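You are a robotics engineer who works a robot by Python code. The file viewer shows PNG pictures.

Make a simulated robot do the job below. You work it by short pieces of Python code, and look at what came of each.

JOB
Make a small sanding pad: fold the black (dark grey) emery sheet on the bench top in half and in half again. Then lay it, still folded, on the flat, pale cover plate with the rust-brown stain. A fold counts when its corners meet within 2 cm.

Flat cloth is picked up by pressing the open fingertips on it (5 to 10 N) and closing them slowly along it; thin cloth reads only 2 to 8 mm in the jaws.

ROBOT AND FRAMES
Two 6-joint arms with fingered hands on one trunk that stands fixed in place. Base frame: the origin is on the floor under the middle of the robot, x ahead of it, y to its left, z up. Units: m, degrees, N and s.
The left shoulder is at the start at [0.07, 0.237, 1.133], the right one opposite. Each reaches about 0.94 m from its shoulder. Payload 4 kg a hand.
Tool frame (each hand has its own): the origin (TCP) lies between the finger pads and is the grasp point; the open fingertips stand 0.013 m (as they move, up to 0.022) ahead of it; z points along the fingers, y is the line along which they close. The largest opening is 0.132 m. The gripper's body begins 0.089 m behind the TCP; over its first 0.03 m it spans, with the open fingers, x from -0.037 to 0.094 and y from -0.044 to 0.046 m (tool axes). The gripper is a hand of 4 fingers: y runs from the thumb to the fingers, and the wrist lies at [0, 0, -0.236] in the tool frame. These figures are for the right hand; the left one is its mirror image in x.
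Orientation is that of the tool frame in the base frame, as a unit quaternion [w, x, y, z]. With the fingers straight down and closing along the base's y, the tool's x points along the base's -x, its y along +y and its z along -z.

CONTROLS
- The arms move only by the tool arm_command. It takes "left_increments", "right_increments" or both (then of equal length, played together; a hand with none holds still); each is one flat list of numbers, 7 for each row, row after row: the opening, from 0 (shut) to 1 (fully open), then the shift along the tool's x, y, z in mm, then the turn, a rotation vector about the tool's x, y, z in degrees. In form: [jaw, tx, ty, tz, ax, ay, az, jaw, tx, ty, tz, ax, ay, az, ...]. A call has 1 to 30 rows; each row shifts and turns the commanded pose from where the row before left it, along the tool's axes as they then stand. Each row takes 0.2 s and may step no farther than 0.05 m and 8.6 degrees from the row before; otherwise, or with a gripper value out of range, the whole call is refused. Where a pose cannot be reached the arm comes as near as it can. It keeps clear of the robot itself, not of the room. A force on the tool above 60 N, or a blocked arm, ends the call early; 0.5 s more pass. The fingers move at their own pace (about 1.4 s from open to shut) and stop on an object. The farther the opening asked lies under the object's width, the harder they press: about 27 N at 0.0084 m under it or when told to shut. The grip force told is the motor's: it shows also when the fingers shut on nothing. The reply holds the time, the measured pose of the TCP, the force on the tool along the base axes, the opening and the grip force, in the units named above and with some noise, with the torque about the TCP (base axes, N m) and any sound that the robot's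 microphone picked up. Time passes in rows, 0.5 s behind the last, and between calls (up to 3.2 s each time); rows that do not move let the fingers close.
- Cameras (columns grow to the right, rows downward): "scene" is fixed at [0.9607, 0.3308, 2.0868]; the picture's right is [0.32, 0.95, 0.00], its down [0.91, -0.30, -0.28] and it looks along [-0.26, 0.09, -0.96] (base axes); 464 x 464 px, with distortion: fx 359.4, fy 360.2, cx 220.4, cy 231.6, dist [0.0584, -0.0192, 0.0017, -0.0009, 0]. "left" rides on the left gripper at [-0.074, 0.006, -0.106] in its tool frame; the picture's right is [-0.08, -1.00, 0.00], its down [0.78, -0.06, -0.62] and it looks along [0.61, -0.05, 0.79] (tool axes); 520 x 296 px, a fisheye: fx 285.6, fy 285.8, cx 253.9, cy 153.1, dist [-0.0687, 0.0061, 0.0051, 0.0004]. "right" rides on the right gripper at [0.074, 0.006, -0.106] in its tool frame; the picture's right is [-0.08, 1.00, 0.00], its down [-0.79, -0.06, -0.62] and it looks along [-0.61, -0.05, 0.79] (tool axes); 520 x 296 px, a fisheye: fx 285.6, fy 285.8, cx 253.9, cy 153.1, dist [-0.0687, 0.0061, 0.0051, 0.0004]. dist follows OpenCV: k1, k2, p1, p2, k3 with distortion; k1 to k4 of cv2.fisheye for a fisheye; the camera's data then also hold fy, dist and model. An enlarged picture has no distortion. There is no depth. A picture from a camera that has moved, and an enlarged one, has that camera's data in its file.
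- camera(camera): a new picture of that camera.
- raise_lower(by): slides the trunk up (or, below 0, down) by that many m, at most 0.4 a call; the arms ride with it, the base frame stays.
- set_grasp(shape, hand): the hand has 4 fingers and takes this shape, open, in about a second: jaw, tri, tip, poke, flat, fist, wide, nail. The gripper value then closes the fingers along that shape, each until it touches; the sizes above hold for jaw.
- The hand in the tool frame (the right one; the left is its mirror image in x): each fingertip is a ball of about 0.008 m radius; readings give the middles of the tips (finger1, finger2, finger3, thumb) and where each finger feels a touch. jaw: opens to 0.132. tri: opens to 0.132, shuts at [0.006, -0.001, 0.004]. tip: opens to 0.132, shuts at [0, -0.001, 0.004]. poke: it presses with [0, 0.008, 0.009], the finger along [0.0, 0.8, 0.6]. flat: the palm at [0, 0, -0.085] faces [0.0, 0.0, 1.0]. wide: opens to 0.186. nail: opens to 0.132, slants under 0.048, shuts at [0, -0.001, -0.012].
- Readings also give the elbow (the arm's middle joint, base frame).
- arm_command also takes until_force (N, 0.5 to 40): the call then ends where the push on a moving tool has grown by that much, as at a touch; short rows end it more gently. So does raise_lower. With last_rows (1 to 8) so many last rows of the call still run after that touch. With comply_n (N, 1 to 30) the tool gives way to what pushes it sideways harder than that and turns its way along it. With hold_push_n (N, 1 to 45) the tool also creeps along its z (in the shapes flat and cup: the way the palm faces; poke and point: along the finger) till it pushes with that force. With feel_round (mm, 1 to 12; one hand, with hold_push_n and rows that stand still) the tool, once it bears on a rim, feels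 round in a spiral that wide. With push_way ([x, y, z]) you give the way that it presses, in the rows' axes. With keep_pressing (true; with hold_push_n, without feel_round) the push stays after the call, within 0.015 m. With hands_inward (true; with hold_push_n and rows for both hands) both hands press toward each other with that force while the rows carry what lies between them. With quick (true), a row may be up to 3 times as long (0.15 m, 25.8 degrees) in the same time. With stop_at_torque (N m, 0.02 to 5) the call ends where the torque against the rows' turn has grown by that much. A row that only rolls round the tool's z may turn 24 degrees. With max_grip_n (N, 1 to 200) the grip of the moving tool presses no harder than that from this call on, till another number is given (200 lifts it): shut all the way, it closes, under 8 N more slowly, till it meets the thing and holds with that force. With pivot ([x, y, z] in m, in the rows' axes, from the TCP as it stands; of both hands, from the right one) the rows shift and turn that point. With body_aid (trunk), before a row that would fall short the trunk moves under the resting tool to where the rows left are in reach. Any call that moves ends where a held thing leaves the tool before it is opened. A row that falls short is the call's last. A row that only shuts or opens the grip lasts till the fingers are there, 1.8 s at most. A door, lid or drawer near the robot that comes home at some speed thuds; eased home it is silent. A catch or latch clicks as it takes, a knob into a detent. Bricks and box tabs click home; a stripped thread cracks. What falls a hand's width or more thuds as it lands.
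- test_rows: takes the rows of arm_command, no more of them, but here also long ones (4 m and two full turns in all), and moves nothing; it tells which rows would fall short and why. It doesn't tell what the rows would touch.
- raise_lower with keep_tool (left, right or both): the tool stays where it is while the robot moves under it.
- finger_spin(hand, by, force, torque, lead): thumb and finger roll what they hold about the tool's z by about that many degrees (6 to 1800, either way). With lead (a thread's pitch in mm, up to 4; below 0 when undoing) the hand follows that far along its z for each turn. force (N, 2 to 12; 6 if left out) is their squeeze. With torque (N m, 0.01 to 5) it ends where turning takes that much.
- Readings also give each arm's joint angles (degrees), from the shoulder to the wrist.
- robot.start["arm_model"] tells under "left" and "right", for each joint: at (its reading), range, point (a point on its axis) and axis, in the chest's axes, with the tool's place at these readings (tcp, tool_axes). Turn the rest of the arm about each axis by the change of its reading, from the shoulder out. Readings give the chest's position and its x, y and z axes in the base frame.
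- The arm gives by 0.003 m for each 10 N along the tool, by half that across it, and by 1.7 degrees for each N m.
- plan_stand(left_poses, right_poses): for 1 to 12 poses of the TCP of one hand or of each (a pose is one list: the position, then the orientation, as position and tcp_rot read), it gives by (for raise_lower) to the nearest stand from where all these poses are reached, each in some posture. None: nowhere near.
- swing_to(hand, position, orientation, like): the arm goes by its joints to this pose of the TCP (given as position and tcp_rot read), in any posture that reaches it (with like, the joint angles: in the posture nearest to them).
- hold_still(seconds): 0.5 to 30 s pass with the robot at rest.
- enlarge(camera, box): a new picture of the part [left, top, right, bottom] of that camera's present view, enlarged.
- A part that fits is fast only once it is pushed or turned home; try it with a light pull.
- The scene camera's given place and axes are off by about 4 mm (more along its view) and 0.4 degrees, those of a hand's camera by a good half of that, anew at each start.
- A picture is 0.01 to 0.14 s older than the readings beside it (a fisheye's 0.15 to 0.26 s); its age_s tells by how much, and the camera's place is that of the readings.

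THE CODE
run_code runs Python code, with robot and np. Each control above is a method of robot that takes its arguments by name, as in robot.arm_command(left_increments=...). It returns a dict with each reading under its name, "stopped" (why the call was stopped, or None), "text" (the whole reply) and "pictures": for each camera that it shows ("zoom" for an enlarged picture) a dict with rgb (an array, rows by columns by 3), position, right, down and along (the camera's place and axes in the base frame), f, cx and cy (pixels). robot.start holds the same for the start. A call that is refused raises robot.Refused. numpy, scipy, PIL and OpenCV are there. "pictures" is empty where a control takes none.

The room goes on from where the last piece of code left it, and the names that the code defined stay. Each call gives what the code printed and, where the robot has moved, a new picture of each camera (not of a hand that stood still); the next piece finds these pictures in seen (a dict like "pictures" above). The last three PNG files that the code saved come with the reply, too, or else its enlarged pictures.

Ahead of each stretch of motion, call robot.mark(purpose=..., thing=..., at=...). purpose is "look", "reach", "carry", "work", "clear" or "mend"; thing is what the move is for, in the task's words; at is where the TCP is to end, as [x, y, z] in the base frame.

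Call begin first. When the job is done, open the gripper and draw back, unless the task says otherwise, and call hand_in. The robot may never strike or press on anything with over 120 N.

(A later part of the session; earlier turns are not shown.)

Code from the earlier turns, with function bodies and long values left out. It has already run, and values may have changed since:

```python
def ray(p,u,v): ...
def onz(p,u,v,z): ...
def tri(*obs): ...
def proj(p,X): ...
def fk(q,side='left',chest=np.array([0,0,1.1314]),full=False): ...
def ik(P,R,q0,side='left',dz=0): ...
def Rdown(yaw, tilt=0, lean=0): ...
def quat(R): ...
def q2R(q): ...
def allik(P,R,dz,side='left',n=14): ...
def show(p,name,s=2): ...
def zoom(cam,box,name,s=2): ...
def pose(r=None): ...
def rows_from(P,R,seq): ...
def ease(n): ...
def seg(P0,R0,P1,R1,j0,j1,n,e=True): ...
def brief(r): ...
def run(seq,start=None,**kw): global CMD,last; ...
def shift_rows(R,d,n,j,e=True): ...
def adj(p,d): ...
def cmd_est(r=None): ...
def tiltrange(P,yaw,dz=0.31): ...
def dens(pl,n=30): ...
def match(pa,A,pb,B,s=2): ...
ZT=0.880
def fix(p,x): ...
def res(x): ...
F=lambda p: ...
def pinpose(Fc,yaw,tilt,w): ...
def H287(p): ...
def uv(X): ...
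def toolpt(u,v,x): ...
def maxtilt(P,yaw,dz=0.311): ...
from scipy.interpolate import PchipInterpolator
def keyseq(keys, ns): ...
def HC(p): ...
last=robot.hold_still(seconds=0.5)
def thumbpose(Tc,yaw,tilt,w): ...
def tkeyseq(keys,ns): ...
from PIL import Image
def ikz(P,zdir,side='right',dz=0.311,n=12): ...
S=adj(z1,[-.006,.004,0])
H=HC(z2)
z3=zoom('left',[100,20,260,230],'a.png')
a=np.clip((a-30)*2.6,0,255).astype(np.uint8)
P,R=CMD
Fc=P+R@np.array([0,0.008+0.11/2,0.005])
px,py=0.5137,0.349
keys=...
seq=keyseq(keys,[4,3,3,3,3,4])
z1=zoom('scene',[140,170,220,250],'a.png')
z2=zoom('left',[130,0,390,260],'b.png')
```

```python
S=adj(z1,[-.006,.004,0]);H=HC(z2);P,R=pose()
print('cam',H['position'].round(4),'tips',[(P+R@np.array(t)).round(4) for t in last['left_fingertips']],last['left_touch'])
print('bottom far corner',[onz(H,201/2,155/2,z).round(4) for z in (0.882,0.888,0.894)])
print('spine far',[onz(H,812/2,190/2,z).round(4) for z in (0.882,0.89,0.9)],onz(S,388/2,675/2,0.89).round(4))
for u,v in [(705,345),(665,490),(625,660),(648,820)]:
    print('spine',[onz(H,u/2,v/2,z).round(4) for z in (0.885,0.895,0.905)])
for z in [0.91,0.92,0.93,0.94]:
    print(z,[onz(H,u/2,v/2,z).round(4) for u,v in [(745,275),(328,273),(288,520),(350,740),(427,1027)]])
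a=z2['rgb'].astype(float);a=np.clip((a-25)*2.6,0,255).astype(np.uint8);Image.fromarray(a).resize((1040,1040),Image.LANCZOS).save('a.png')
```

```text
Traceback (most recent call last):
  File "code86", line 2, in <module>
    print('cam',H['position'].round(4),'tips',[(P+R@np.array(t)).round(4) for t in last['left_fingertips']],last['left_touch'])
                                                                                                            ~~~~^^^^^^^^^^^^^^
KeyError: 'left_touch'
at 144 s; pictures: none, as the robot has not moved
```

```python
print('cam',H['position'].round(4),'tips',[(P+R@np.array(t)).round(4) for t in last['left_fingertips']],[l for l in last['text'].split('\n') if 'touch' in l])
print('bottom far corner',[onz(H,201/2,155/2,z).round(4) for z in (0.882,0.888,0.894)])
print('spine far',[onz(H,812/2,190/2,z).round(4) for z in (0.882,0.89,0.9)],onz(S,388/2,675/2,0.89).round(4))
for u,v in [(705,345),(665,490),(625,660),(648,820)]:
    print('spine',[onz(H,u/2,v/2,z).round(4) for z in (0.885,0.895,0.905)])
for z in [0.91,0.92,0.93,0.94]:
    print(z,[onz(H,u/2,v/2,z).round(4) for u,v in [(745,275),(328,273),(288,520),(350,740),(427,1027)]])
a=z2['rgb'].astype(float);a=np.clip((a-25)*2.6,0,255).astype(np.uint8);Image.fromarray(a).resize((1040,1040),Image.LANCZOS).save('a.png')
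```

```text
cam [0.5866 0.3491 0.9997] tips [array([0.5344, 0.3459, 0.8886]), array([0.5128, 0.349 , 0.8888]), array([0.4891, 0.3518, 0.889 ]), array([0.5066, 0.3128, 0.8952])] []
bottom far corner [array([0.5646, 0.3656, 0.882 ]), array([0.5657, 0.3648, 0.888 ]), array([0.5669, 0.3639, 0.894 ])]
spine far [array([0.5538, 0.2908, 0.882 ]), array([0.5561, 0.2948, 0.89  ]), array([0.5589, 0.2998, 0.9   ])] [0.5619 0.2946 0.89  ]
spine [array([0.5361, 0.3044, 0.885 ]), array([0.5405, 0.3083, 0.895 ]), array([0.5449, 0.3122, 0.905 ])]
spine [array([0.5138, 0.3085, 0.885 ]), array([0.5201, 0.3121, 0.895 ]), array([0.5265, 0.3156, 0.905 ])]
spine [array([0.48  , 0.3135, 0.885 ]), array([0.4893, 0.3166, 0.895 ]), array([0.4986, 0.3197, 0.905 ])]
spine [array([0.4339, 0.3068, 0.885 ]), array([0.4472, 0.3104, 0.895 ]), array([0.4605, 0.3141, 0.905 ])]
0.91 [array([0.5541, 0.3106, 0.91  ]), array([0.5588, 0.3525, 0.91  ]), array([0.5323, 0.3616, 0.91  ]), array([0.4959, 0.3603, 0.91  ]), array([0.413, 0.358, 0.91 ])]
0.92 [array([0.5577, 0.3149, 0.92  ]), array([0.5619, 0.3522, 0.92  ]), array([0.5384, 0.3602, 0.92  ]), array([0.506 , 0.3591, 0.92  ]), array([0.4324, 0.357 , 0.92  ])]
0.93 [array([0.5613, 0.3192, 0.93  ]), array([0.565 , 0.3518, 0.93  ]), array([0.5444, 0.3588, 0.93  ]), array([0.5161, 0.3578, 0.93  ]), array([0.4517, 0.356 , 0.93  ])]
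0.94 [array([0.565 , 0.3235, 0.94  ]), array([0.5681, 0.3514, 0.94  ]), array([0.5505, 0.3574, 0.94  ]), array([0.5262, 0.3566, 0.94  ]), array([0.4711, 0.3551, 0.94  ])]
at 144 s; pictures: a.png
```

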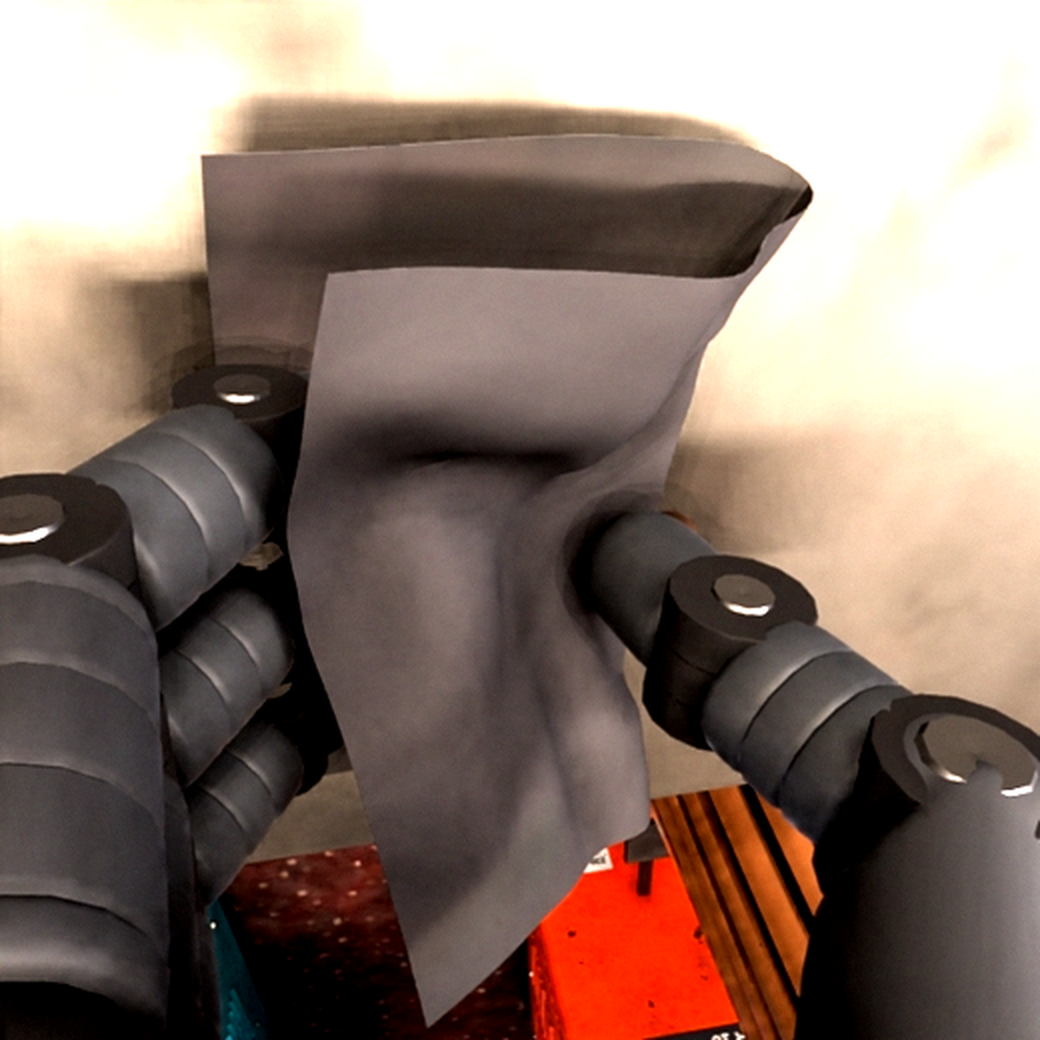

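```python
def tfpose(O,yaw,Ts,Tz,Fs,Fz,lean=0):
    ey=np.array([-np.sin(np.radians(yaw)),np.cos(np.radians(yaw)),0])
    d=np.hypot(Fs-Ts,Tz-Fz)/1000;tilt=np.degrees(np.arctan2(Tz-Fz,Fs-Ts))-np.degrees(0.0008/d)
    Fc=np.array([O[0],O[1],ZT])+ey*Fs/1000+[0,0,Fz/1000]
    return pinpose(Fc,yaw,tilt,d-0.018)
def tfseq(keys,ns):
    # keys: Ox,Oy,yaw,Ts,Tz,Fs,Fz (mm)
    t=np.r_[0,np.cumsum(ns)];K=np.array(keys,float)
    f=PchipInterpolator(np.r_[-1,t,t[-1]+1],np.vstack([K[0],K,K[-1]]),axis=0)
    return [tfpose(k[:2],*k[2:]) for k in f(np.arange(1,t[-1]+1))]
O=[0.5071,0.3025,352]
keys=[O+[12.5,12.5,47,6.2],O+[-4,25,48.5,6.2],O+[-1,36,50,6.2],O+[11,35,51,6.2],O+[21,28,51,6.2],O+[24,25,57,11.5],O+[27,21.5,84,12.5],O+[33,9.0,88,18]]
print(tfpose(keys[0][:2],*keys[0][2:])[0],CMD[0],tfpose(keys[0][:2],*keys[0][2:])[2]*.132)
seq=tfseq(keys,[3,3,3,4,3,5,4])
print(robot.test_rows(left_increments=rows_from(*CMD,seq))['text'])
robot.mark(purpose='work',thing='emery sheet',at=[float(x) for x in seq[-1][0]])
r=run(seq,start=CMD)
z1=zoom('scene',[140,170,220,250],'a.png')
z2=zoom('left',[130,0,410,280],'b.png')
```

```text
[0.5115 0.3336 0.8937] [0.5115 0.3336 0.8937] 0.017070500424145648
every row is in reach
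left fingertips at the last pose, as now bent (base frame): [[0.538, 0.377, 0.894], [0.515, 0.381, 0.894], [0.493, 0.384, 0.894], [0.51, 0.343, 0.888]]
t 149.4 stop None P [0.5149, 0.3625, 0.8993] q [0.001, 0.069, 0.994, 0.084] F [0.2, -1.9, 5.8] open 0.0384 grip 0.0
  tips [[-0.0218, 0.0294, 0.0047], [0.0002, 0.0271, 0.0049], [0.0233, 0.0272, 0.0055], [0.0005, -0.0284, 0.0024]] joints [11.1, 12.4, 0.0, 88.2, 2.7, -98.4, 80.1]
  | left_touch: [-, -, -, [-0.0027, -0.0315, 0.0144]]
  | left joints allow a turn about the tool's z of: [250.0, -90.0]
at 149 s; pictures: scene, left, a.png, b.png
```

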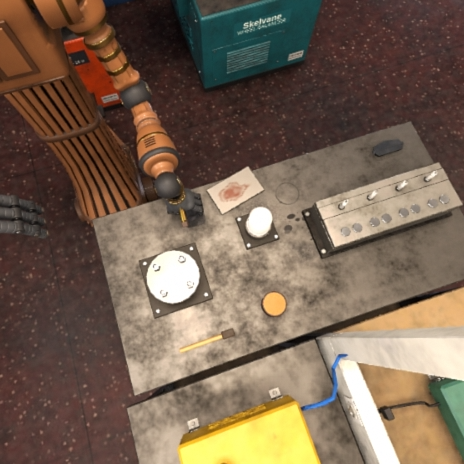

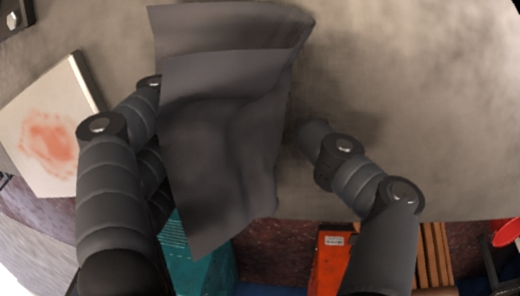

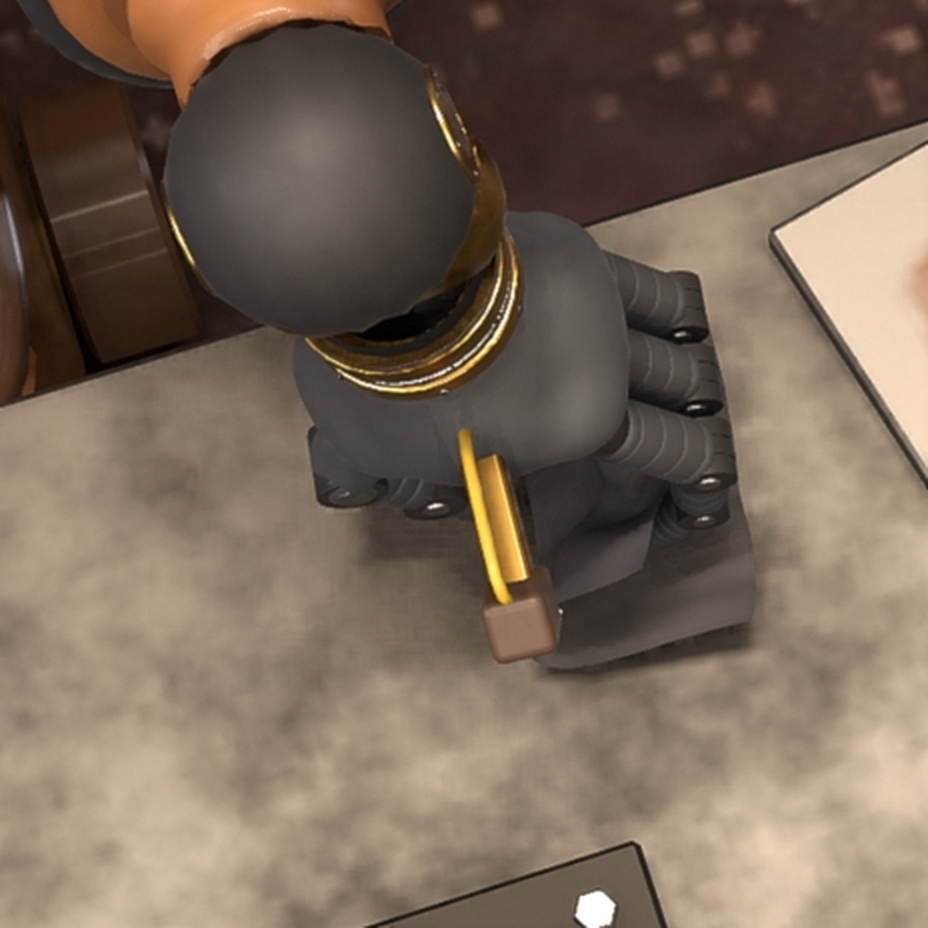

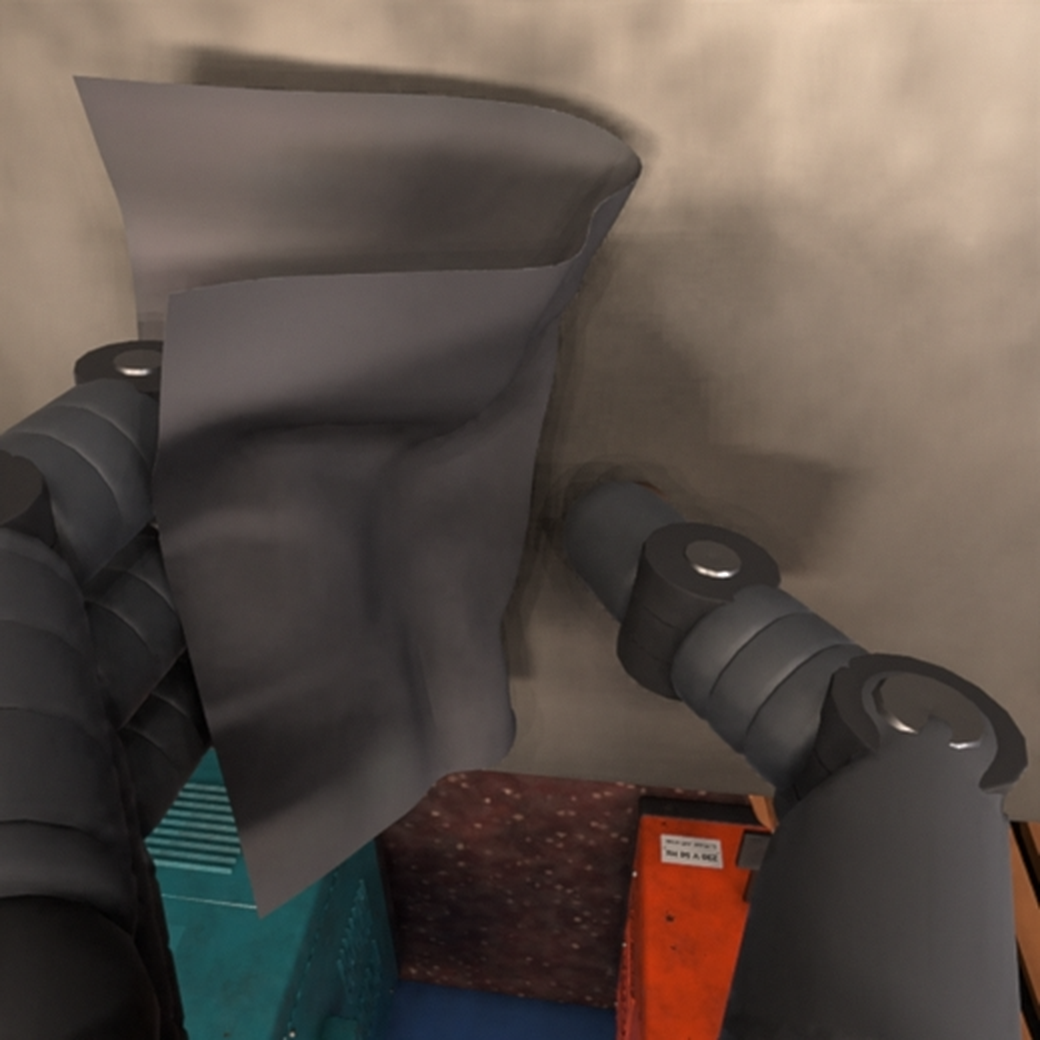

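```python
S=adj(z1,[-.006,.004,0]);H=HC(z2);P,R=pose()
print('cam',H['position'].round(4),'tips',[(P+R@np.array(t)).round(4) for t in last['left_fingertips']])
print('bottom far corner',tri((S,752/2,620/2),(H,75/2,76/2)),[onz(H,75/2,76/2,z).round(4) for z in (0.882,0.89,0.9)])
print('top far corner',tri((S,643/2,566/2),(H,170/2,295/2)))
print('spine far',[onz(H,640/2,168/2,z).round(4) for z in (0.882,0.89,0.9)])
for u,v in [(555,340),(530,500),(505,620),(512,745)]:
    print('spine',[onz(H,u/2,v/2,z).round(4) for z in (0.885,0.895,0.905)])
for z in [0.91,0.92,0.93,0.94,0.95]:
    print(z,[onz(H,u/2,v/2,z).round(4) for u,v in [(560,263),(170,295),(153,480),(200,720),(260,918)]])
a=z2['rgb'].astype(float);a=np.clip((a-25)*2.6,0,255).astype(np.uint8);Image.fromarray(a).resize((1040,1040),Image.LANCZOS).save('a.png')
z4=zoom('scene',[175,195,210,230],'b.png')
a=z4['rgb'].astype(float);a=np.clip((a-25)*2.2,0,255).astype(np.uint8);Image.fromarray(a).resize((928,928),Image.LANCZOS).save('b.png')
```

```text
cam [0.5857 0.3435 1.0044] tips [array([0.5406, 0.389 , 0.8994]), array([0.5185, 0.3898, 0.899 ]), array([0.4956, 0.3932, 0.8986]), array([0.5105, 0.3352, 0.8922])]
bottom far corner (array([0.5806, 0.4037, 0.9014]), [0.003, 0.003]) [array([0.5765, 0.4171, 0.882 ]), array([0.5771, 0.4122, 0.89  ]), array([0.5778, 0.4062, 0.9   ])]
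top far corner (array([0.5695, 0.3753, 0.9462]), [0.0025, 0.0025])
spine far [array([0.5625, 0.339 , 0.882 ]), array([0.564 , 0.3393, 0.89  ]), array([0.5659, 0.3397, 0.9   ])]
spine [array([0.5401, 0.3496, 0.885 ]), array([0.5439, 0.3491, 0.895 ]), array([0.5477, 0.3486, 0.905 ])]
spine [array([0.5119, 0.3532, 0.885 ]), array([0.5181, 0.3524, 0.895 ]), array([0.5243, 0.3516, 0.905 ])]
spine [array([0.4848, 0.3579, 0.885 ]), array([0.4932, 0.3567, 0.895 ]), array([0.5017, 0.3555, 0.905 ])]
spine [array([0.4492, 0.3569, 0.885 ]), array([0.4606, 0.3558, 0.895 ]), array([0.4721, 0.3547, 0.905 ])]
0.91 [array([0.5584, 0.348 , 0.91  ]), array([0.5552, 0.3959, 0.91  ]), array([0.5285, 0.4061, 0.91  ]), array([0.4772, 0.412 , 0.91  ]), array([0.4094, 0.4144, 0.91  ])]
0.92 [array([0.5613, 0.3475, 0.92  ]), array([0.5584, 0.3903, 0.92  ]), array([0.5345, 0.3995, 0.92  ]), array([0.4887, 0.4048, 0.92  ]), array([0.428 , 0.4069, 0.92  ])]
0.93 [array([0.5642, 0.347 , 0.93  ]), array([0.5617, 0.3848, 0.93  ]), array([0.5406, 0.3929, 0.93  ]), array([0.5002, 0.3975, 0.93  ]), array([0.4467, 0.3994, 0.93  ])]
0.94 [array([0.5671, 0.3466, 0.94  ]), array([0.5649, 0.3792, 0.94  ]), array([0.5466, 0.3862, 0.94  ]), array([0.5117, 0.3903, 0.94  ]), array([0.4654, 0.3919, 0.94  ])]
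0.95 [array([0.57  , 0.3461, 0.95  ]), array([0.5681, 0.3737, 0.95  ]), array([0.5527, 0.3796, 0.95  ]), array([0.5231, 0.383 , 0.95  ]), array([0.4841, 0.3844, 0.95  ])]
at 149 s; pictures: a.png, b.png
```

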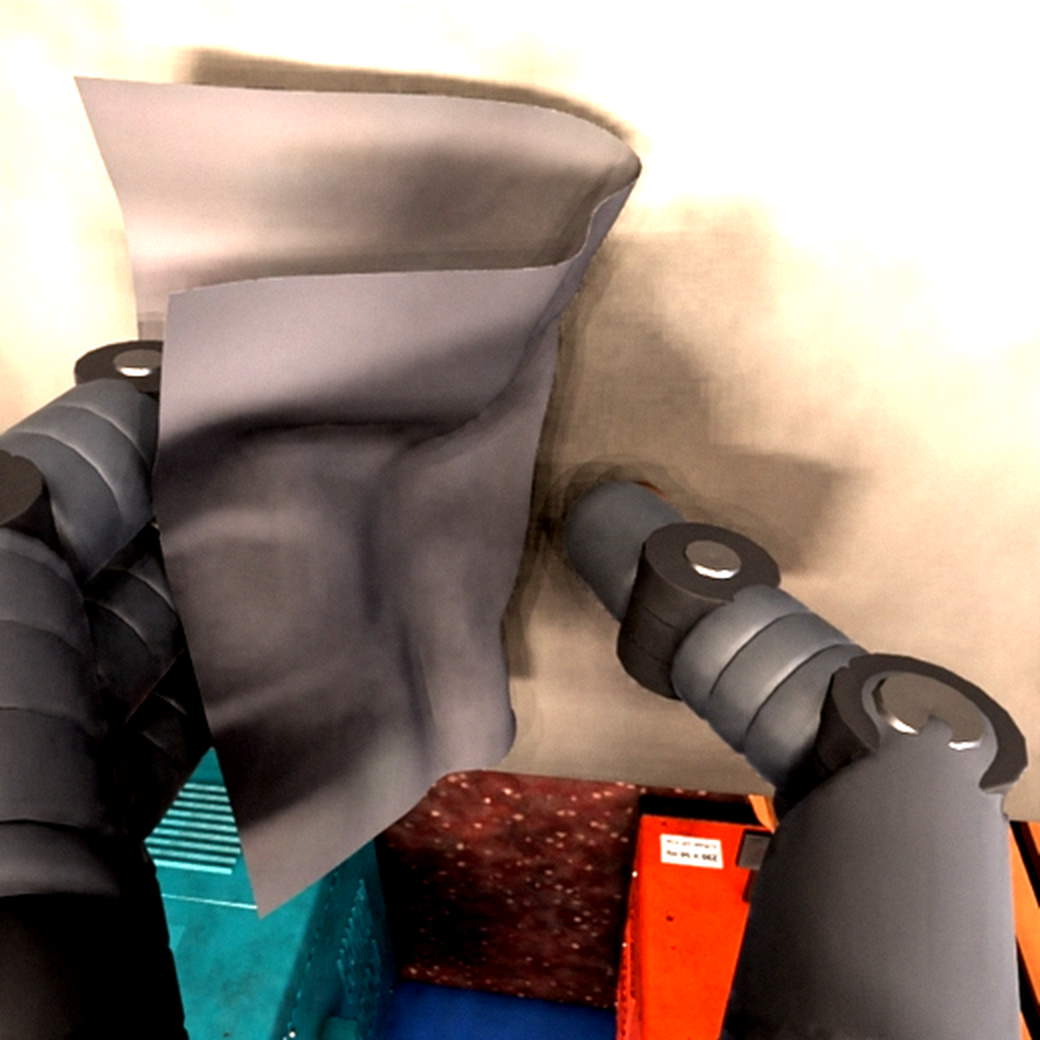

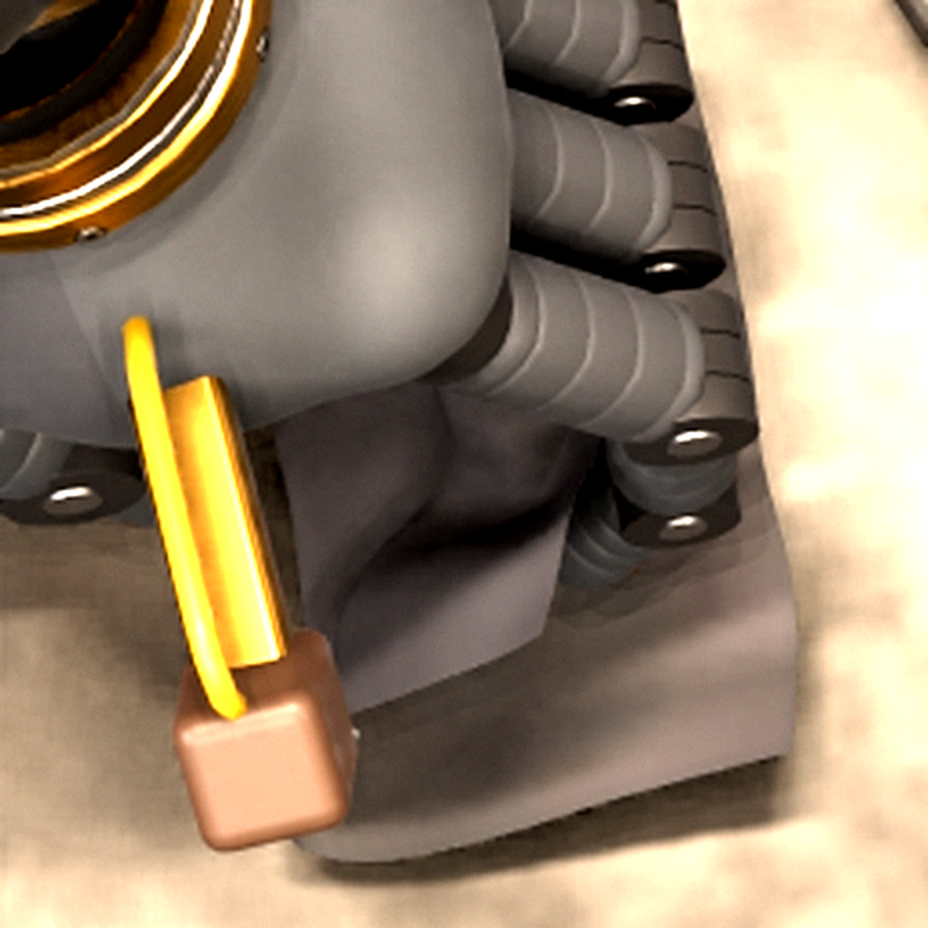

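```python
O=[0.5071,0.3025,352]
keys=[O+[33,9.0,88,18],O+[34,24,88,14.5],O+[42,34,88,12.0],O+[53,35,88,11.3]]
seq=tfseq(keys,[3,3,3])
print(robot.test_rows(left_increments=rows_from(*CMD,seq))['text'])
robot.mark(purpose='mend',thing='emery sheet',at=[float(x) for x in seq[-1][0]])
r=run(seq,start=CMD)
z1=zoom('scene',[165,180,220,235],'a.png')
z2=zoom('left',[130,0,410,280],'b.png')
```

```text
every row is in reach
left fingertips at the last pose, as now bent (base frame): [[0.54, 0.394, 0.884], [0.517, 0.396, 0.885], [0.495, 0.399, 0.885], [0.511, 0.351, 0.917]]
t 151.7 stop None P [0.5164, 0.376, 0.9052] q [-0.025, 0.066, 0.956, -0.285] F [0.1, -0.3, -0.2] open 0.0238 grip 0.1
  tips [[-0.0231, 0.0194, 0.005], [-0.0004, 0.021, 0.0053], [0.0226, 0.0193, 0.005], [0.0006, -0.0176, 0.0026]] joints [20.9, 28.9, 0.0, 60.5, 57.6, -97.7, 68.9]
  | left joints allow a turn about the tool's z of: [240.0, -100.0]
at 152 s; pictures: scene, left, a.png, b.png
```

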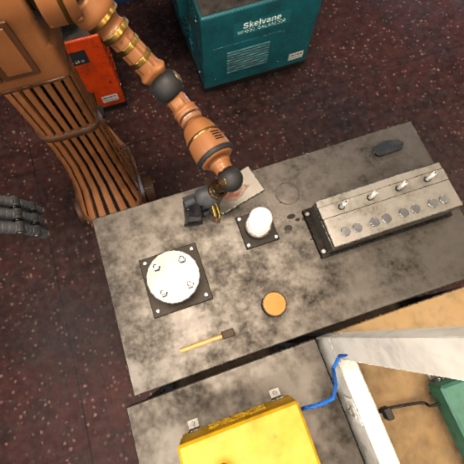

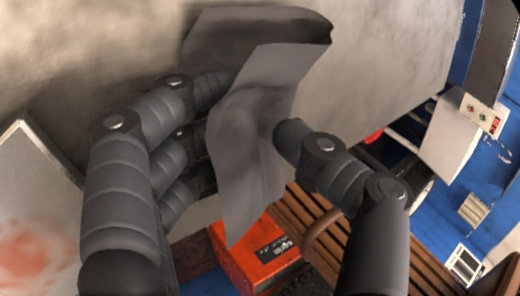

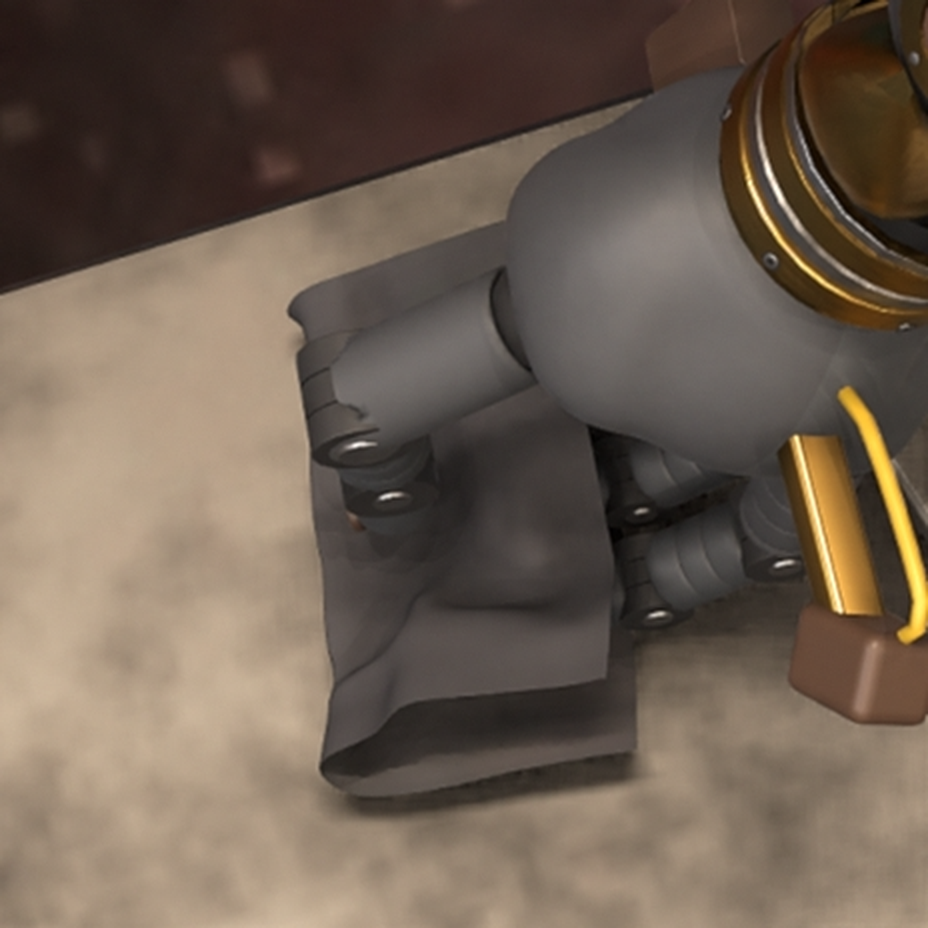

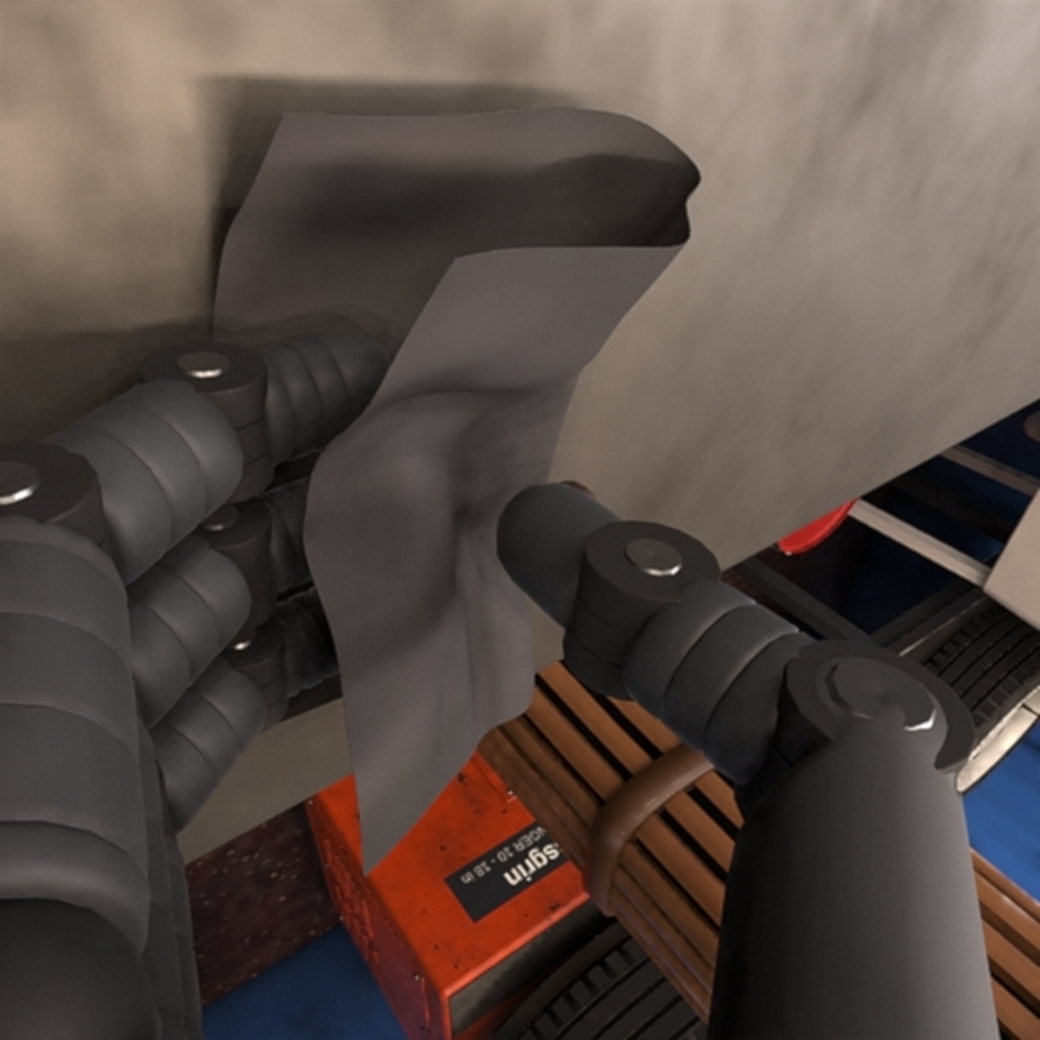

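```python
S=adj(z1,[-.006,.004,0]);H=HC(z2);P,R=pose()
print('cam',H['position'].round(4),'tips',[(P+R@np.array(t)).round(4) for t in last['left_fingertips']])
print('bottom far corner',tri((S,636/2,749/2),(H,284/2,114/2)))
print('top far corner',tri((S,607/2,679/2),(H,456/2,257/2)))
print('spine far',tri((S,321/2,768/2),(H,700/2,178/2)))
print('top far kink',tri((S,408/2,704/2),(H,688/2,243/2)))
print('top edge mid',tri((S,612/2,570/2),(H,308/2,480/2)))
print('spine near',tri((S,290/2,310/2),(H,530/2,708/2)))
for u,v in [(330,660),(318,550),(308,440),(290,310)]:
    print('spine S',[onz(S,u/2,v/2,z).round(4) for z in (0.885,0.895)])
for z in [0.91,0.92,0.93]:
    print(z,[onz(H,u/2,v/2,z).round(4) for u,v in [(305,520),(340,690),(366,878)]])
print('bottom edge',onz(H,214/2,320/2,0.882).round(4))
# finger DIP and PIP in the tool frame
def tool_pt(Hc,u,v,x):
    o,d=ray(Hc,u,v);o=R.T@(o-P);d=R.T@d;return (o+d*(x-o[0])/d[0]).round(4)
print('DIP',tool_pt(H,200/2,365/2,-0.033),'PIP',tool_pt(H,10/2,485/2,-0.034),'thumb DIP',tool_pt(H,654/2,555/2,-0.011))
```

```text
cam [0.5985 0.4324 0.9878] tips [array([0.541 , 0.3861, 0.8901]), array([0.5187, 0.3905, 0.8893]), array([0.4958, 0.3925, 0.8907]), array([0.5136, 0.3601, 0.9127])]
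bottom far corner (array([0.5792, 0.3943, 0.8944]), [0.0029, 0.0029])
top far corner (array([0.5734, 0.3926, 0.9265]), [0.0029, 0.0029])
spine far (array([0.5632, 0.3325, 0.8995]), [0.0039, 0.0039])
top far kink (array([0.5629, 0.3533, 0.9179]), [0.0029, 0.0029])
top edge mid (array([0.5472, 0.4033, 0.9137]), [0.0038, 0.0038])
spine near (array([0.4679, 0.3597, 0.9053]), [0.0058, 0.0058])
spine S [array([0.5406, 0.3407, 0.885 ]), array([0.5441, 0.3407, 0.895 ])]
spine S [array([0.5167, 0.3454, 0.885 ]), array([0.5203, 0.3453, 0.895 ])]
spine S [array([0.4926, 0.3505, 0.885 ]), array([0.4965, 0.3503, 0.895 ])]
spine S [array([0.4634, 0.3553, 0.885 ]), array([0.4675, 0.3552, 0.895 ])]
0.91 [array([0.5354, 0.4054, 0.91  ]), array([0.502 , 0.4051, 0.91  ]), array([0.4446, 0.4072, 0.91  ])]
0.92 [array([0.5435, 0.4089, 0.92  ]), array([0.5144, 0.4086, 0.92  ]), array([0.4644, 0.4104, 0.92  ])]
0.93 [array([0.5516, 0.4123, 0.93  ]), array([0.5268, 0.4121, 0.93  ]), array([0.4841, 0.4137, 0.93  ])]
bottom edge [0.5507 0.4029 0.882 ]
DIP [-0.033   0.0356 -0.0187] PIP [-0.034   0.0446 -0.0476] thumb DIP [-0.011  -0.0219 -0.0191]
at 152 s; pictures: none, as the robot has not moved
```

```python
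keys=[O+[53,35,88,11.3],O+[57,22,88.5,11.3],O+[58,14,91,11.6],O+[58,9.0,102,12.3],O+[58,8.0,118,13.5],O+[58,7.5,128,20]]
seq=tfseq(keys,[4,3,5,5,4])
print(robot.test_rows(left_increments=rows_from(*CMD,seq))['text'])
robot.mark(purpose='work',thing='emery sheet',at=[float(x) for x in seq[-1][0]])
r=run(seq,start=CMD)
z1=zoom('scene',[165,180,220,235],'a.png')
z2=zoom('left',[110,0,390,280],'b.png')
```

```text
every row is in reach
left fingertips at the last pose, as now bent (base frame): [[0.543, 0.411, 0.895], [0.52, 0.416, 0.895], [0.497, 0.418, 0.895], [0.515, 0.376, 0.89]]
t 156.9 stop None P [0.5169, 0.3941, 0.901] q [0.003, 0.07, 0.994, 0.087] F [-1.4, 0.3, 11.2] open 0.0543 grip 0.1
  tips [[-0.023, 0.0336, 0.0045], [0.0002, 0.0344, 0.0048], [0.024, 0.034, 0.0062], [0.0, -0.0378, 0.0045]] joints [12.0, 16.7, 0.0, 86.1, 6.7, -96.9, 79.6]
  | left joints allow a turn about the tool's z of: [250.0, -90.0]
at 157 s; pictures: scene, left, a.png, b.png
```

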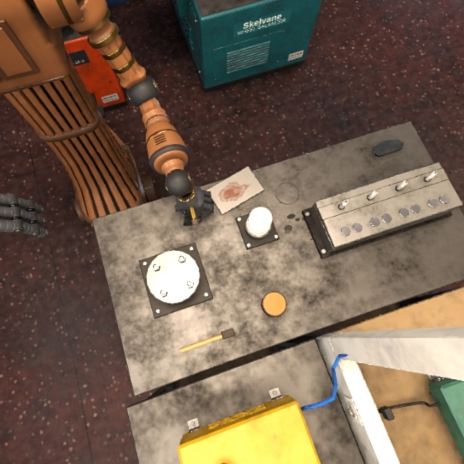

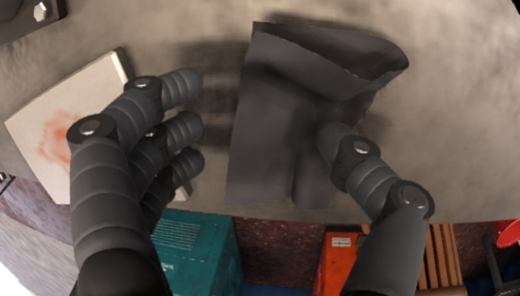

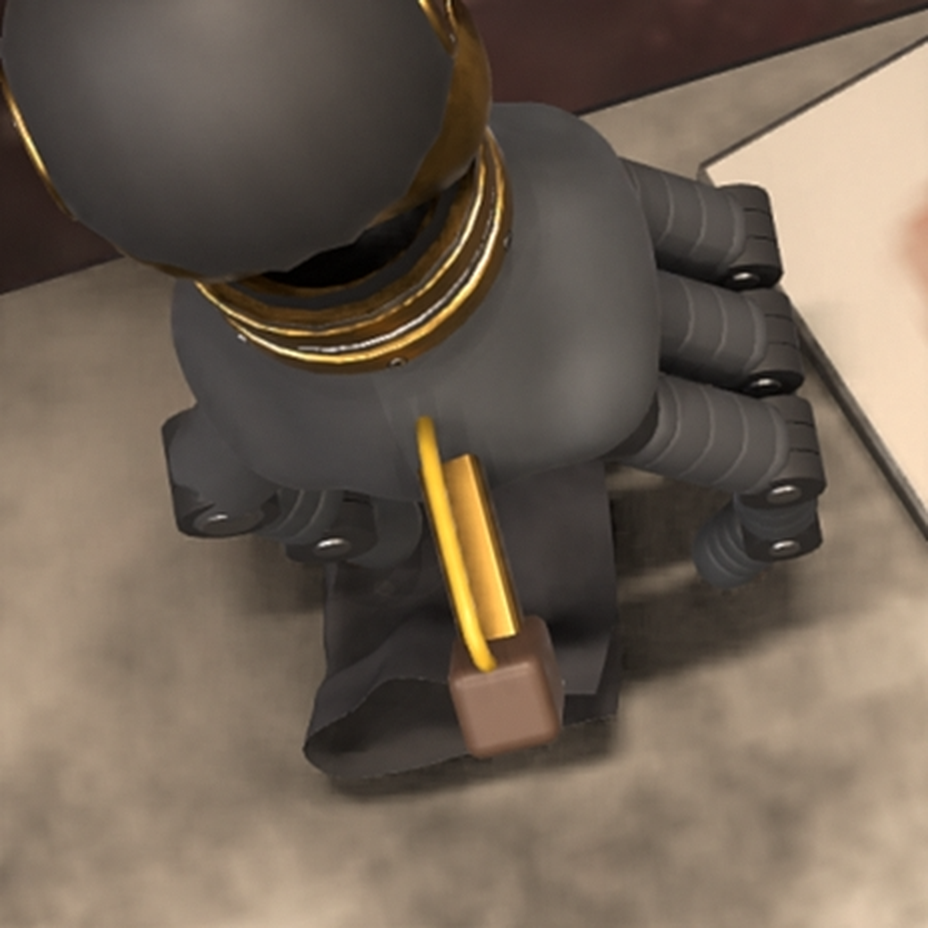

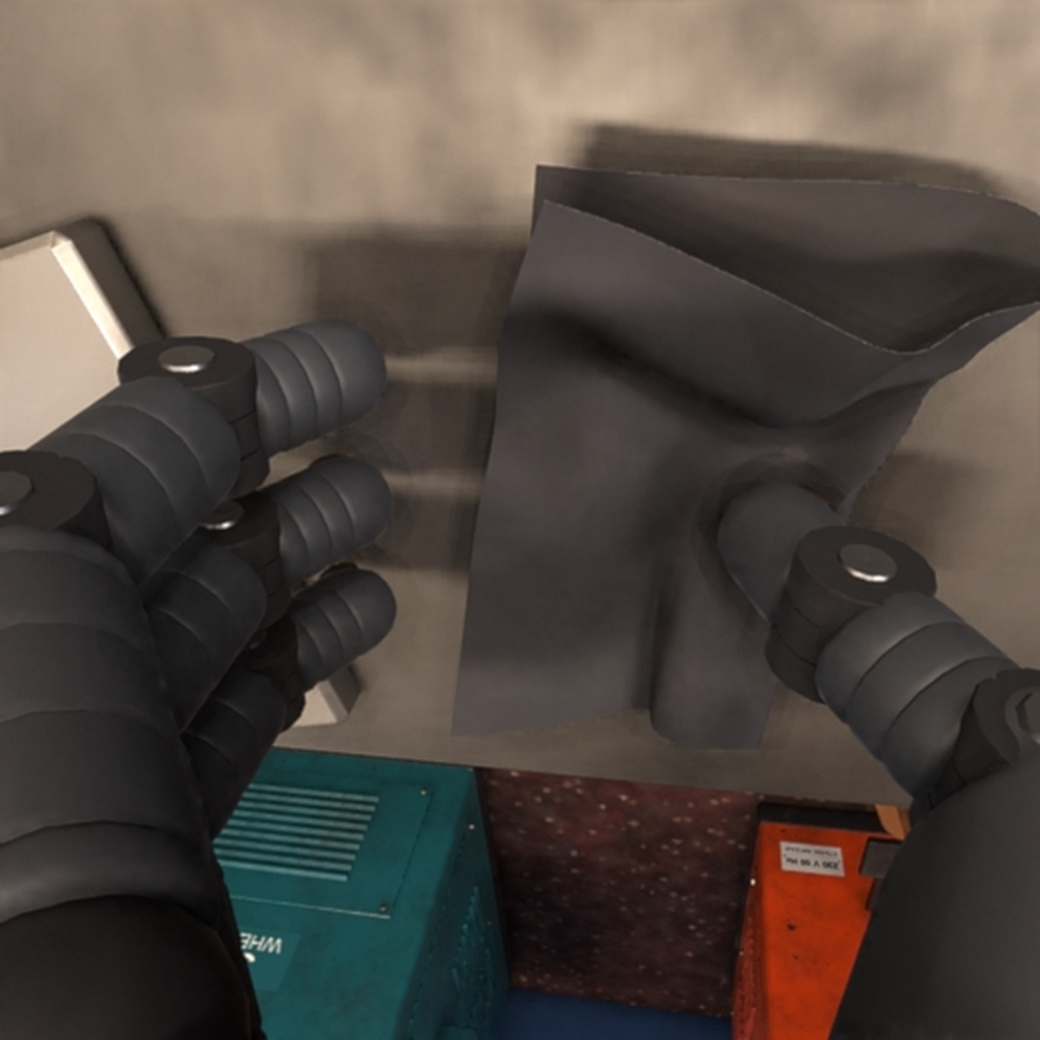

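```python
z2=zoom('left',[200,0,440,240],'b.png')
S=adj(z1,[-.006,.004,0]);H=HC(z2);P,R=pose()
print('cam',H['position'].round(4),'tips',[(P+R@np.array(t)).round(4) for t in last['left_fingertips']])
def bright(p,name,lo=25,g=2.6):
    a=np.clip((p['rgb'].astype(float)-lo)*g,0,255).astype(np.uint8);im=Image.fromarray(a);im.resize((im.width*2,im.height*2),Image.LANCZOS).save(name)
bright(z2,'b.png')
```

```text
cam [0.5885 0.3758 1.0072] tips [array([0.5444, 0.4244, 0.9022]), array([0.5216, 0.4285, 0.9022]), array([0.498 , 0.4317, 0.9009]), array([0.5117, 0.358 , 0.89  ])]
at 157 s; pictures: b.png
```

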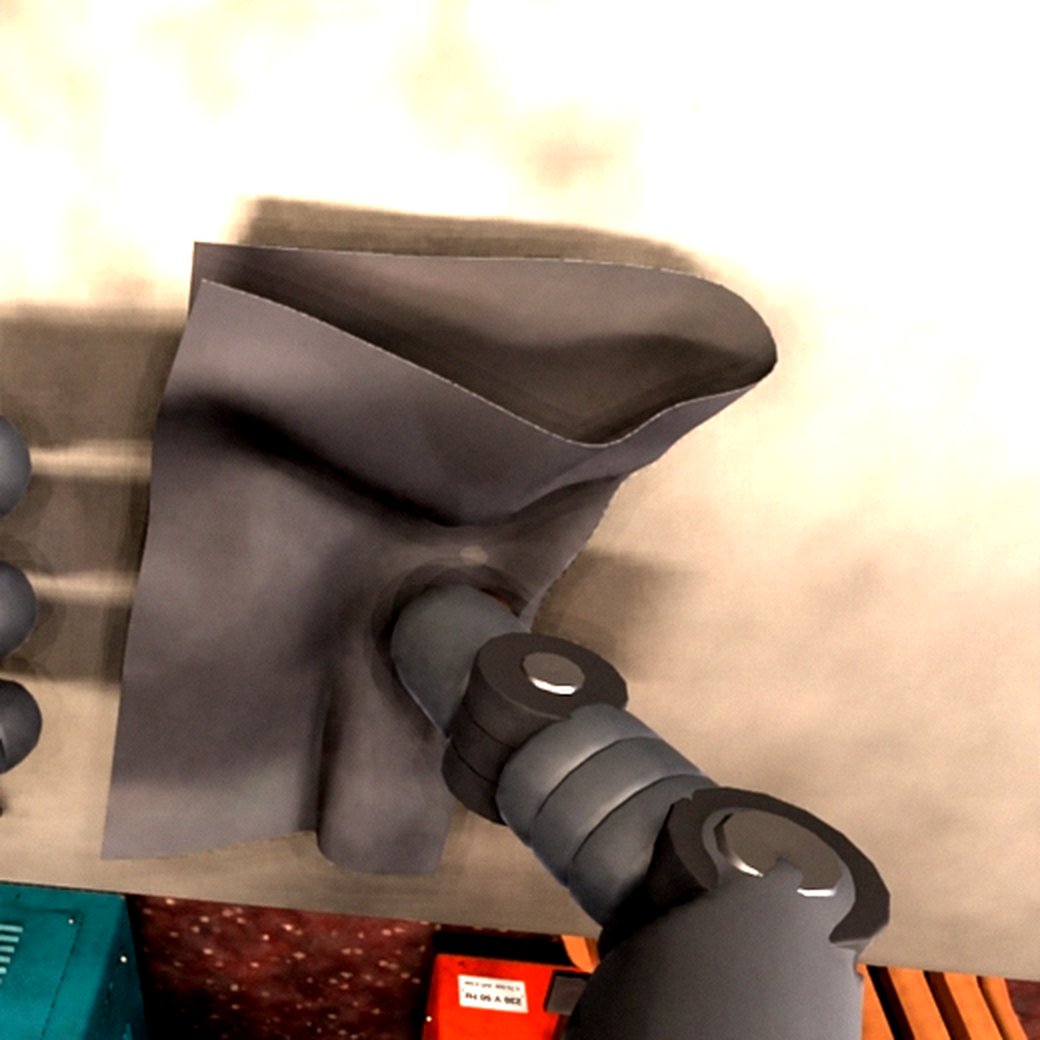

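```python
print('bottom far corner',tri((S,616/2,714/2),(H,195/2,242/2)))
print('top far corner',tri((S,596/2,693/2),(H,204/2,281/2)))
print('spine far',tri((S,304/2,748/2),(H,776/2,358/2)))
print('top far kink',tri((S,398/2,678/2),(H,595/2,445/2)))
for nm,(u,v) in dict(sp1=(620,485),sp2=(530,620),sp3=(450,800),spn=(437,872),ridge=(330,860),ridge0=(316,832),cn=(103,859),e1=(125,660),e2=(153,460)).items():
    print(nm,[onz(H,u/2,v/2,z).round(4) for z in (0.882,0.889,0.896)])
```

```text
bottom far corner (array([0.569 , 0.3957, 0.8873]), [0.0032, 0.0032])
top far corner (array([0.5684, 0.3921, 0.9039]), [0.0033, 0.0033])
spine far (array([0.5561, 0.3299, 0.8911]), [0.003, 0.003])
top far kink (array([0.5564, 0.3532, 0.9174]), [0.0034, 0.0034])
sp1 [array([0.5329, 0.3405, 0.882 ]), array([0.536 , 0.3424, 0.889 ]), array([0.5392, 0.3444, 0.896 ])]
sp2 [array([0.5101, 0.3489, 0.882 ]), array([0.5145, 0.3504, 0.889 ]), array([0.5189, 0.3519, 0.896 ])]
sp3 [array([0.4702, 0.3569, 0.882 ]), array([0.4768, 0.3579, 0.889 ]), array([0.4835, 0.359 , 0.896 ])]
spn [array([0.4504, 0.3572, 0.882 ]), array([0.4581, 0.3583, 0.889 ]), array([0.4658, 0.3593, 0.896 ])]
ridge [array([0.4512, 0.3784, 0.882 ]), array([0.4589, 0.3782, 0.889 ]), array([0.4665, 0.3781, 0.896 ])]
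ridge0 [array([0.4589, 0.3814, 0.882 ]), array([0.4662, 0.381 , 0.889 ]), array([0.4734, 0.3807, 0.896 ])]
cn [array([0.4453, 0.4268, 0.882 ]), array([0.4533, 0.424 , 0.889 ]), array([0.4613, 0.4211, 0.896 ])]
e1 [array([0.4985, 0.4159, 0.882 ]), array([0.5035, 0.4137, 0.889 ]), array([0.5085, 0.4115, 0.896 ])]
e2 [array([0.5359, 0.4074, 0.882 ]), array([0.5389, 0.4056, 0.889 ]), array([0.5418, 0.4038, 0.896 ])]
at 157 s; pictures: none, as the robot has not moved
```

```python
P,R=CMD;Fc=P+R@np.array([0,0.008+0.0531/2,0.005]);print(Fc)
keys=[[*Fc,352,-10.7,0.053],[0.524,0.425,0.925,350,-2,0.05],[0.529,0.375,0.935,343,8,0.04],[0.531,0.351,0.917,340,10,0.035],[0.531,0.351,0.893,340,10,0.035],[0.531,0.351,0.8838,340,10,0.035],[0.531,0.351,0.8838,340,10,0.035]]
seq=keyseq(keys,[3,4,3,4,3,3])
robot.mark(purpose='work',thing='emery sheet',at=[float(x) for x in seq[-1][0]])
r=run(seq,start=CMD)
z1=zoom('scene',[165,180,220,235],'a.png')
z2=zoom('left',[80,0,360,280],'b.png');bright(z2,'b.png',20,2)
```

```text
[0.5249 0.4293 0.9   ]
t 161.4 stop None P [0.5199, 0.3296, 0.8976] q [-0.015, 0.171, 0.982, -0.082] F [-2.4, 0.4, 16.7] open 0.035 grip 0.1
  tips [[-0.0232, 0.0244, 0.0049], [0.0006, 0.0246, 0.0054], [0.0233, 0.0238, 0.0049], [-0.0002, -0.027, 0.0024]] joints [16.0, 16.8, 0.0, 79.9, 25.3, -100.2, 68.6]
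  | left_mean force: [-2.33, 1.72, 15.91]
  | left_touch: [-, -, [0.0223, 0.0233, 0.0138], -]
  | left joints allow a turn about the tool's z of: [240.0, -100.0]
at 161 s; pictures: scene, left, a.png, b.png
```

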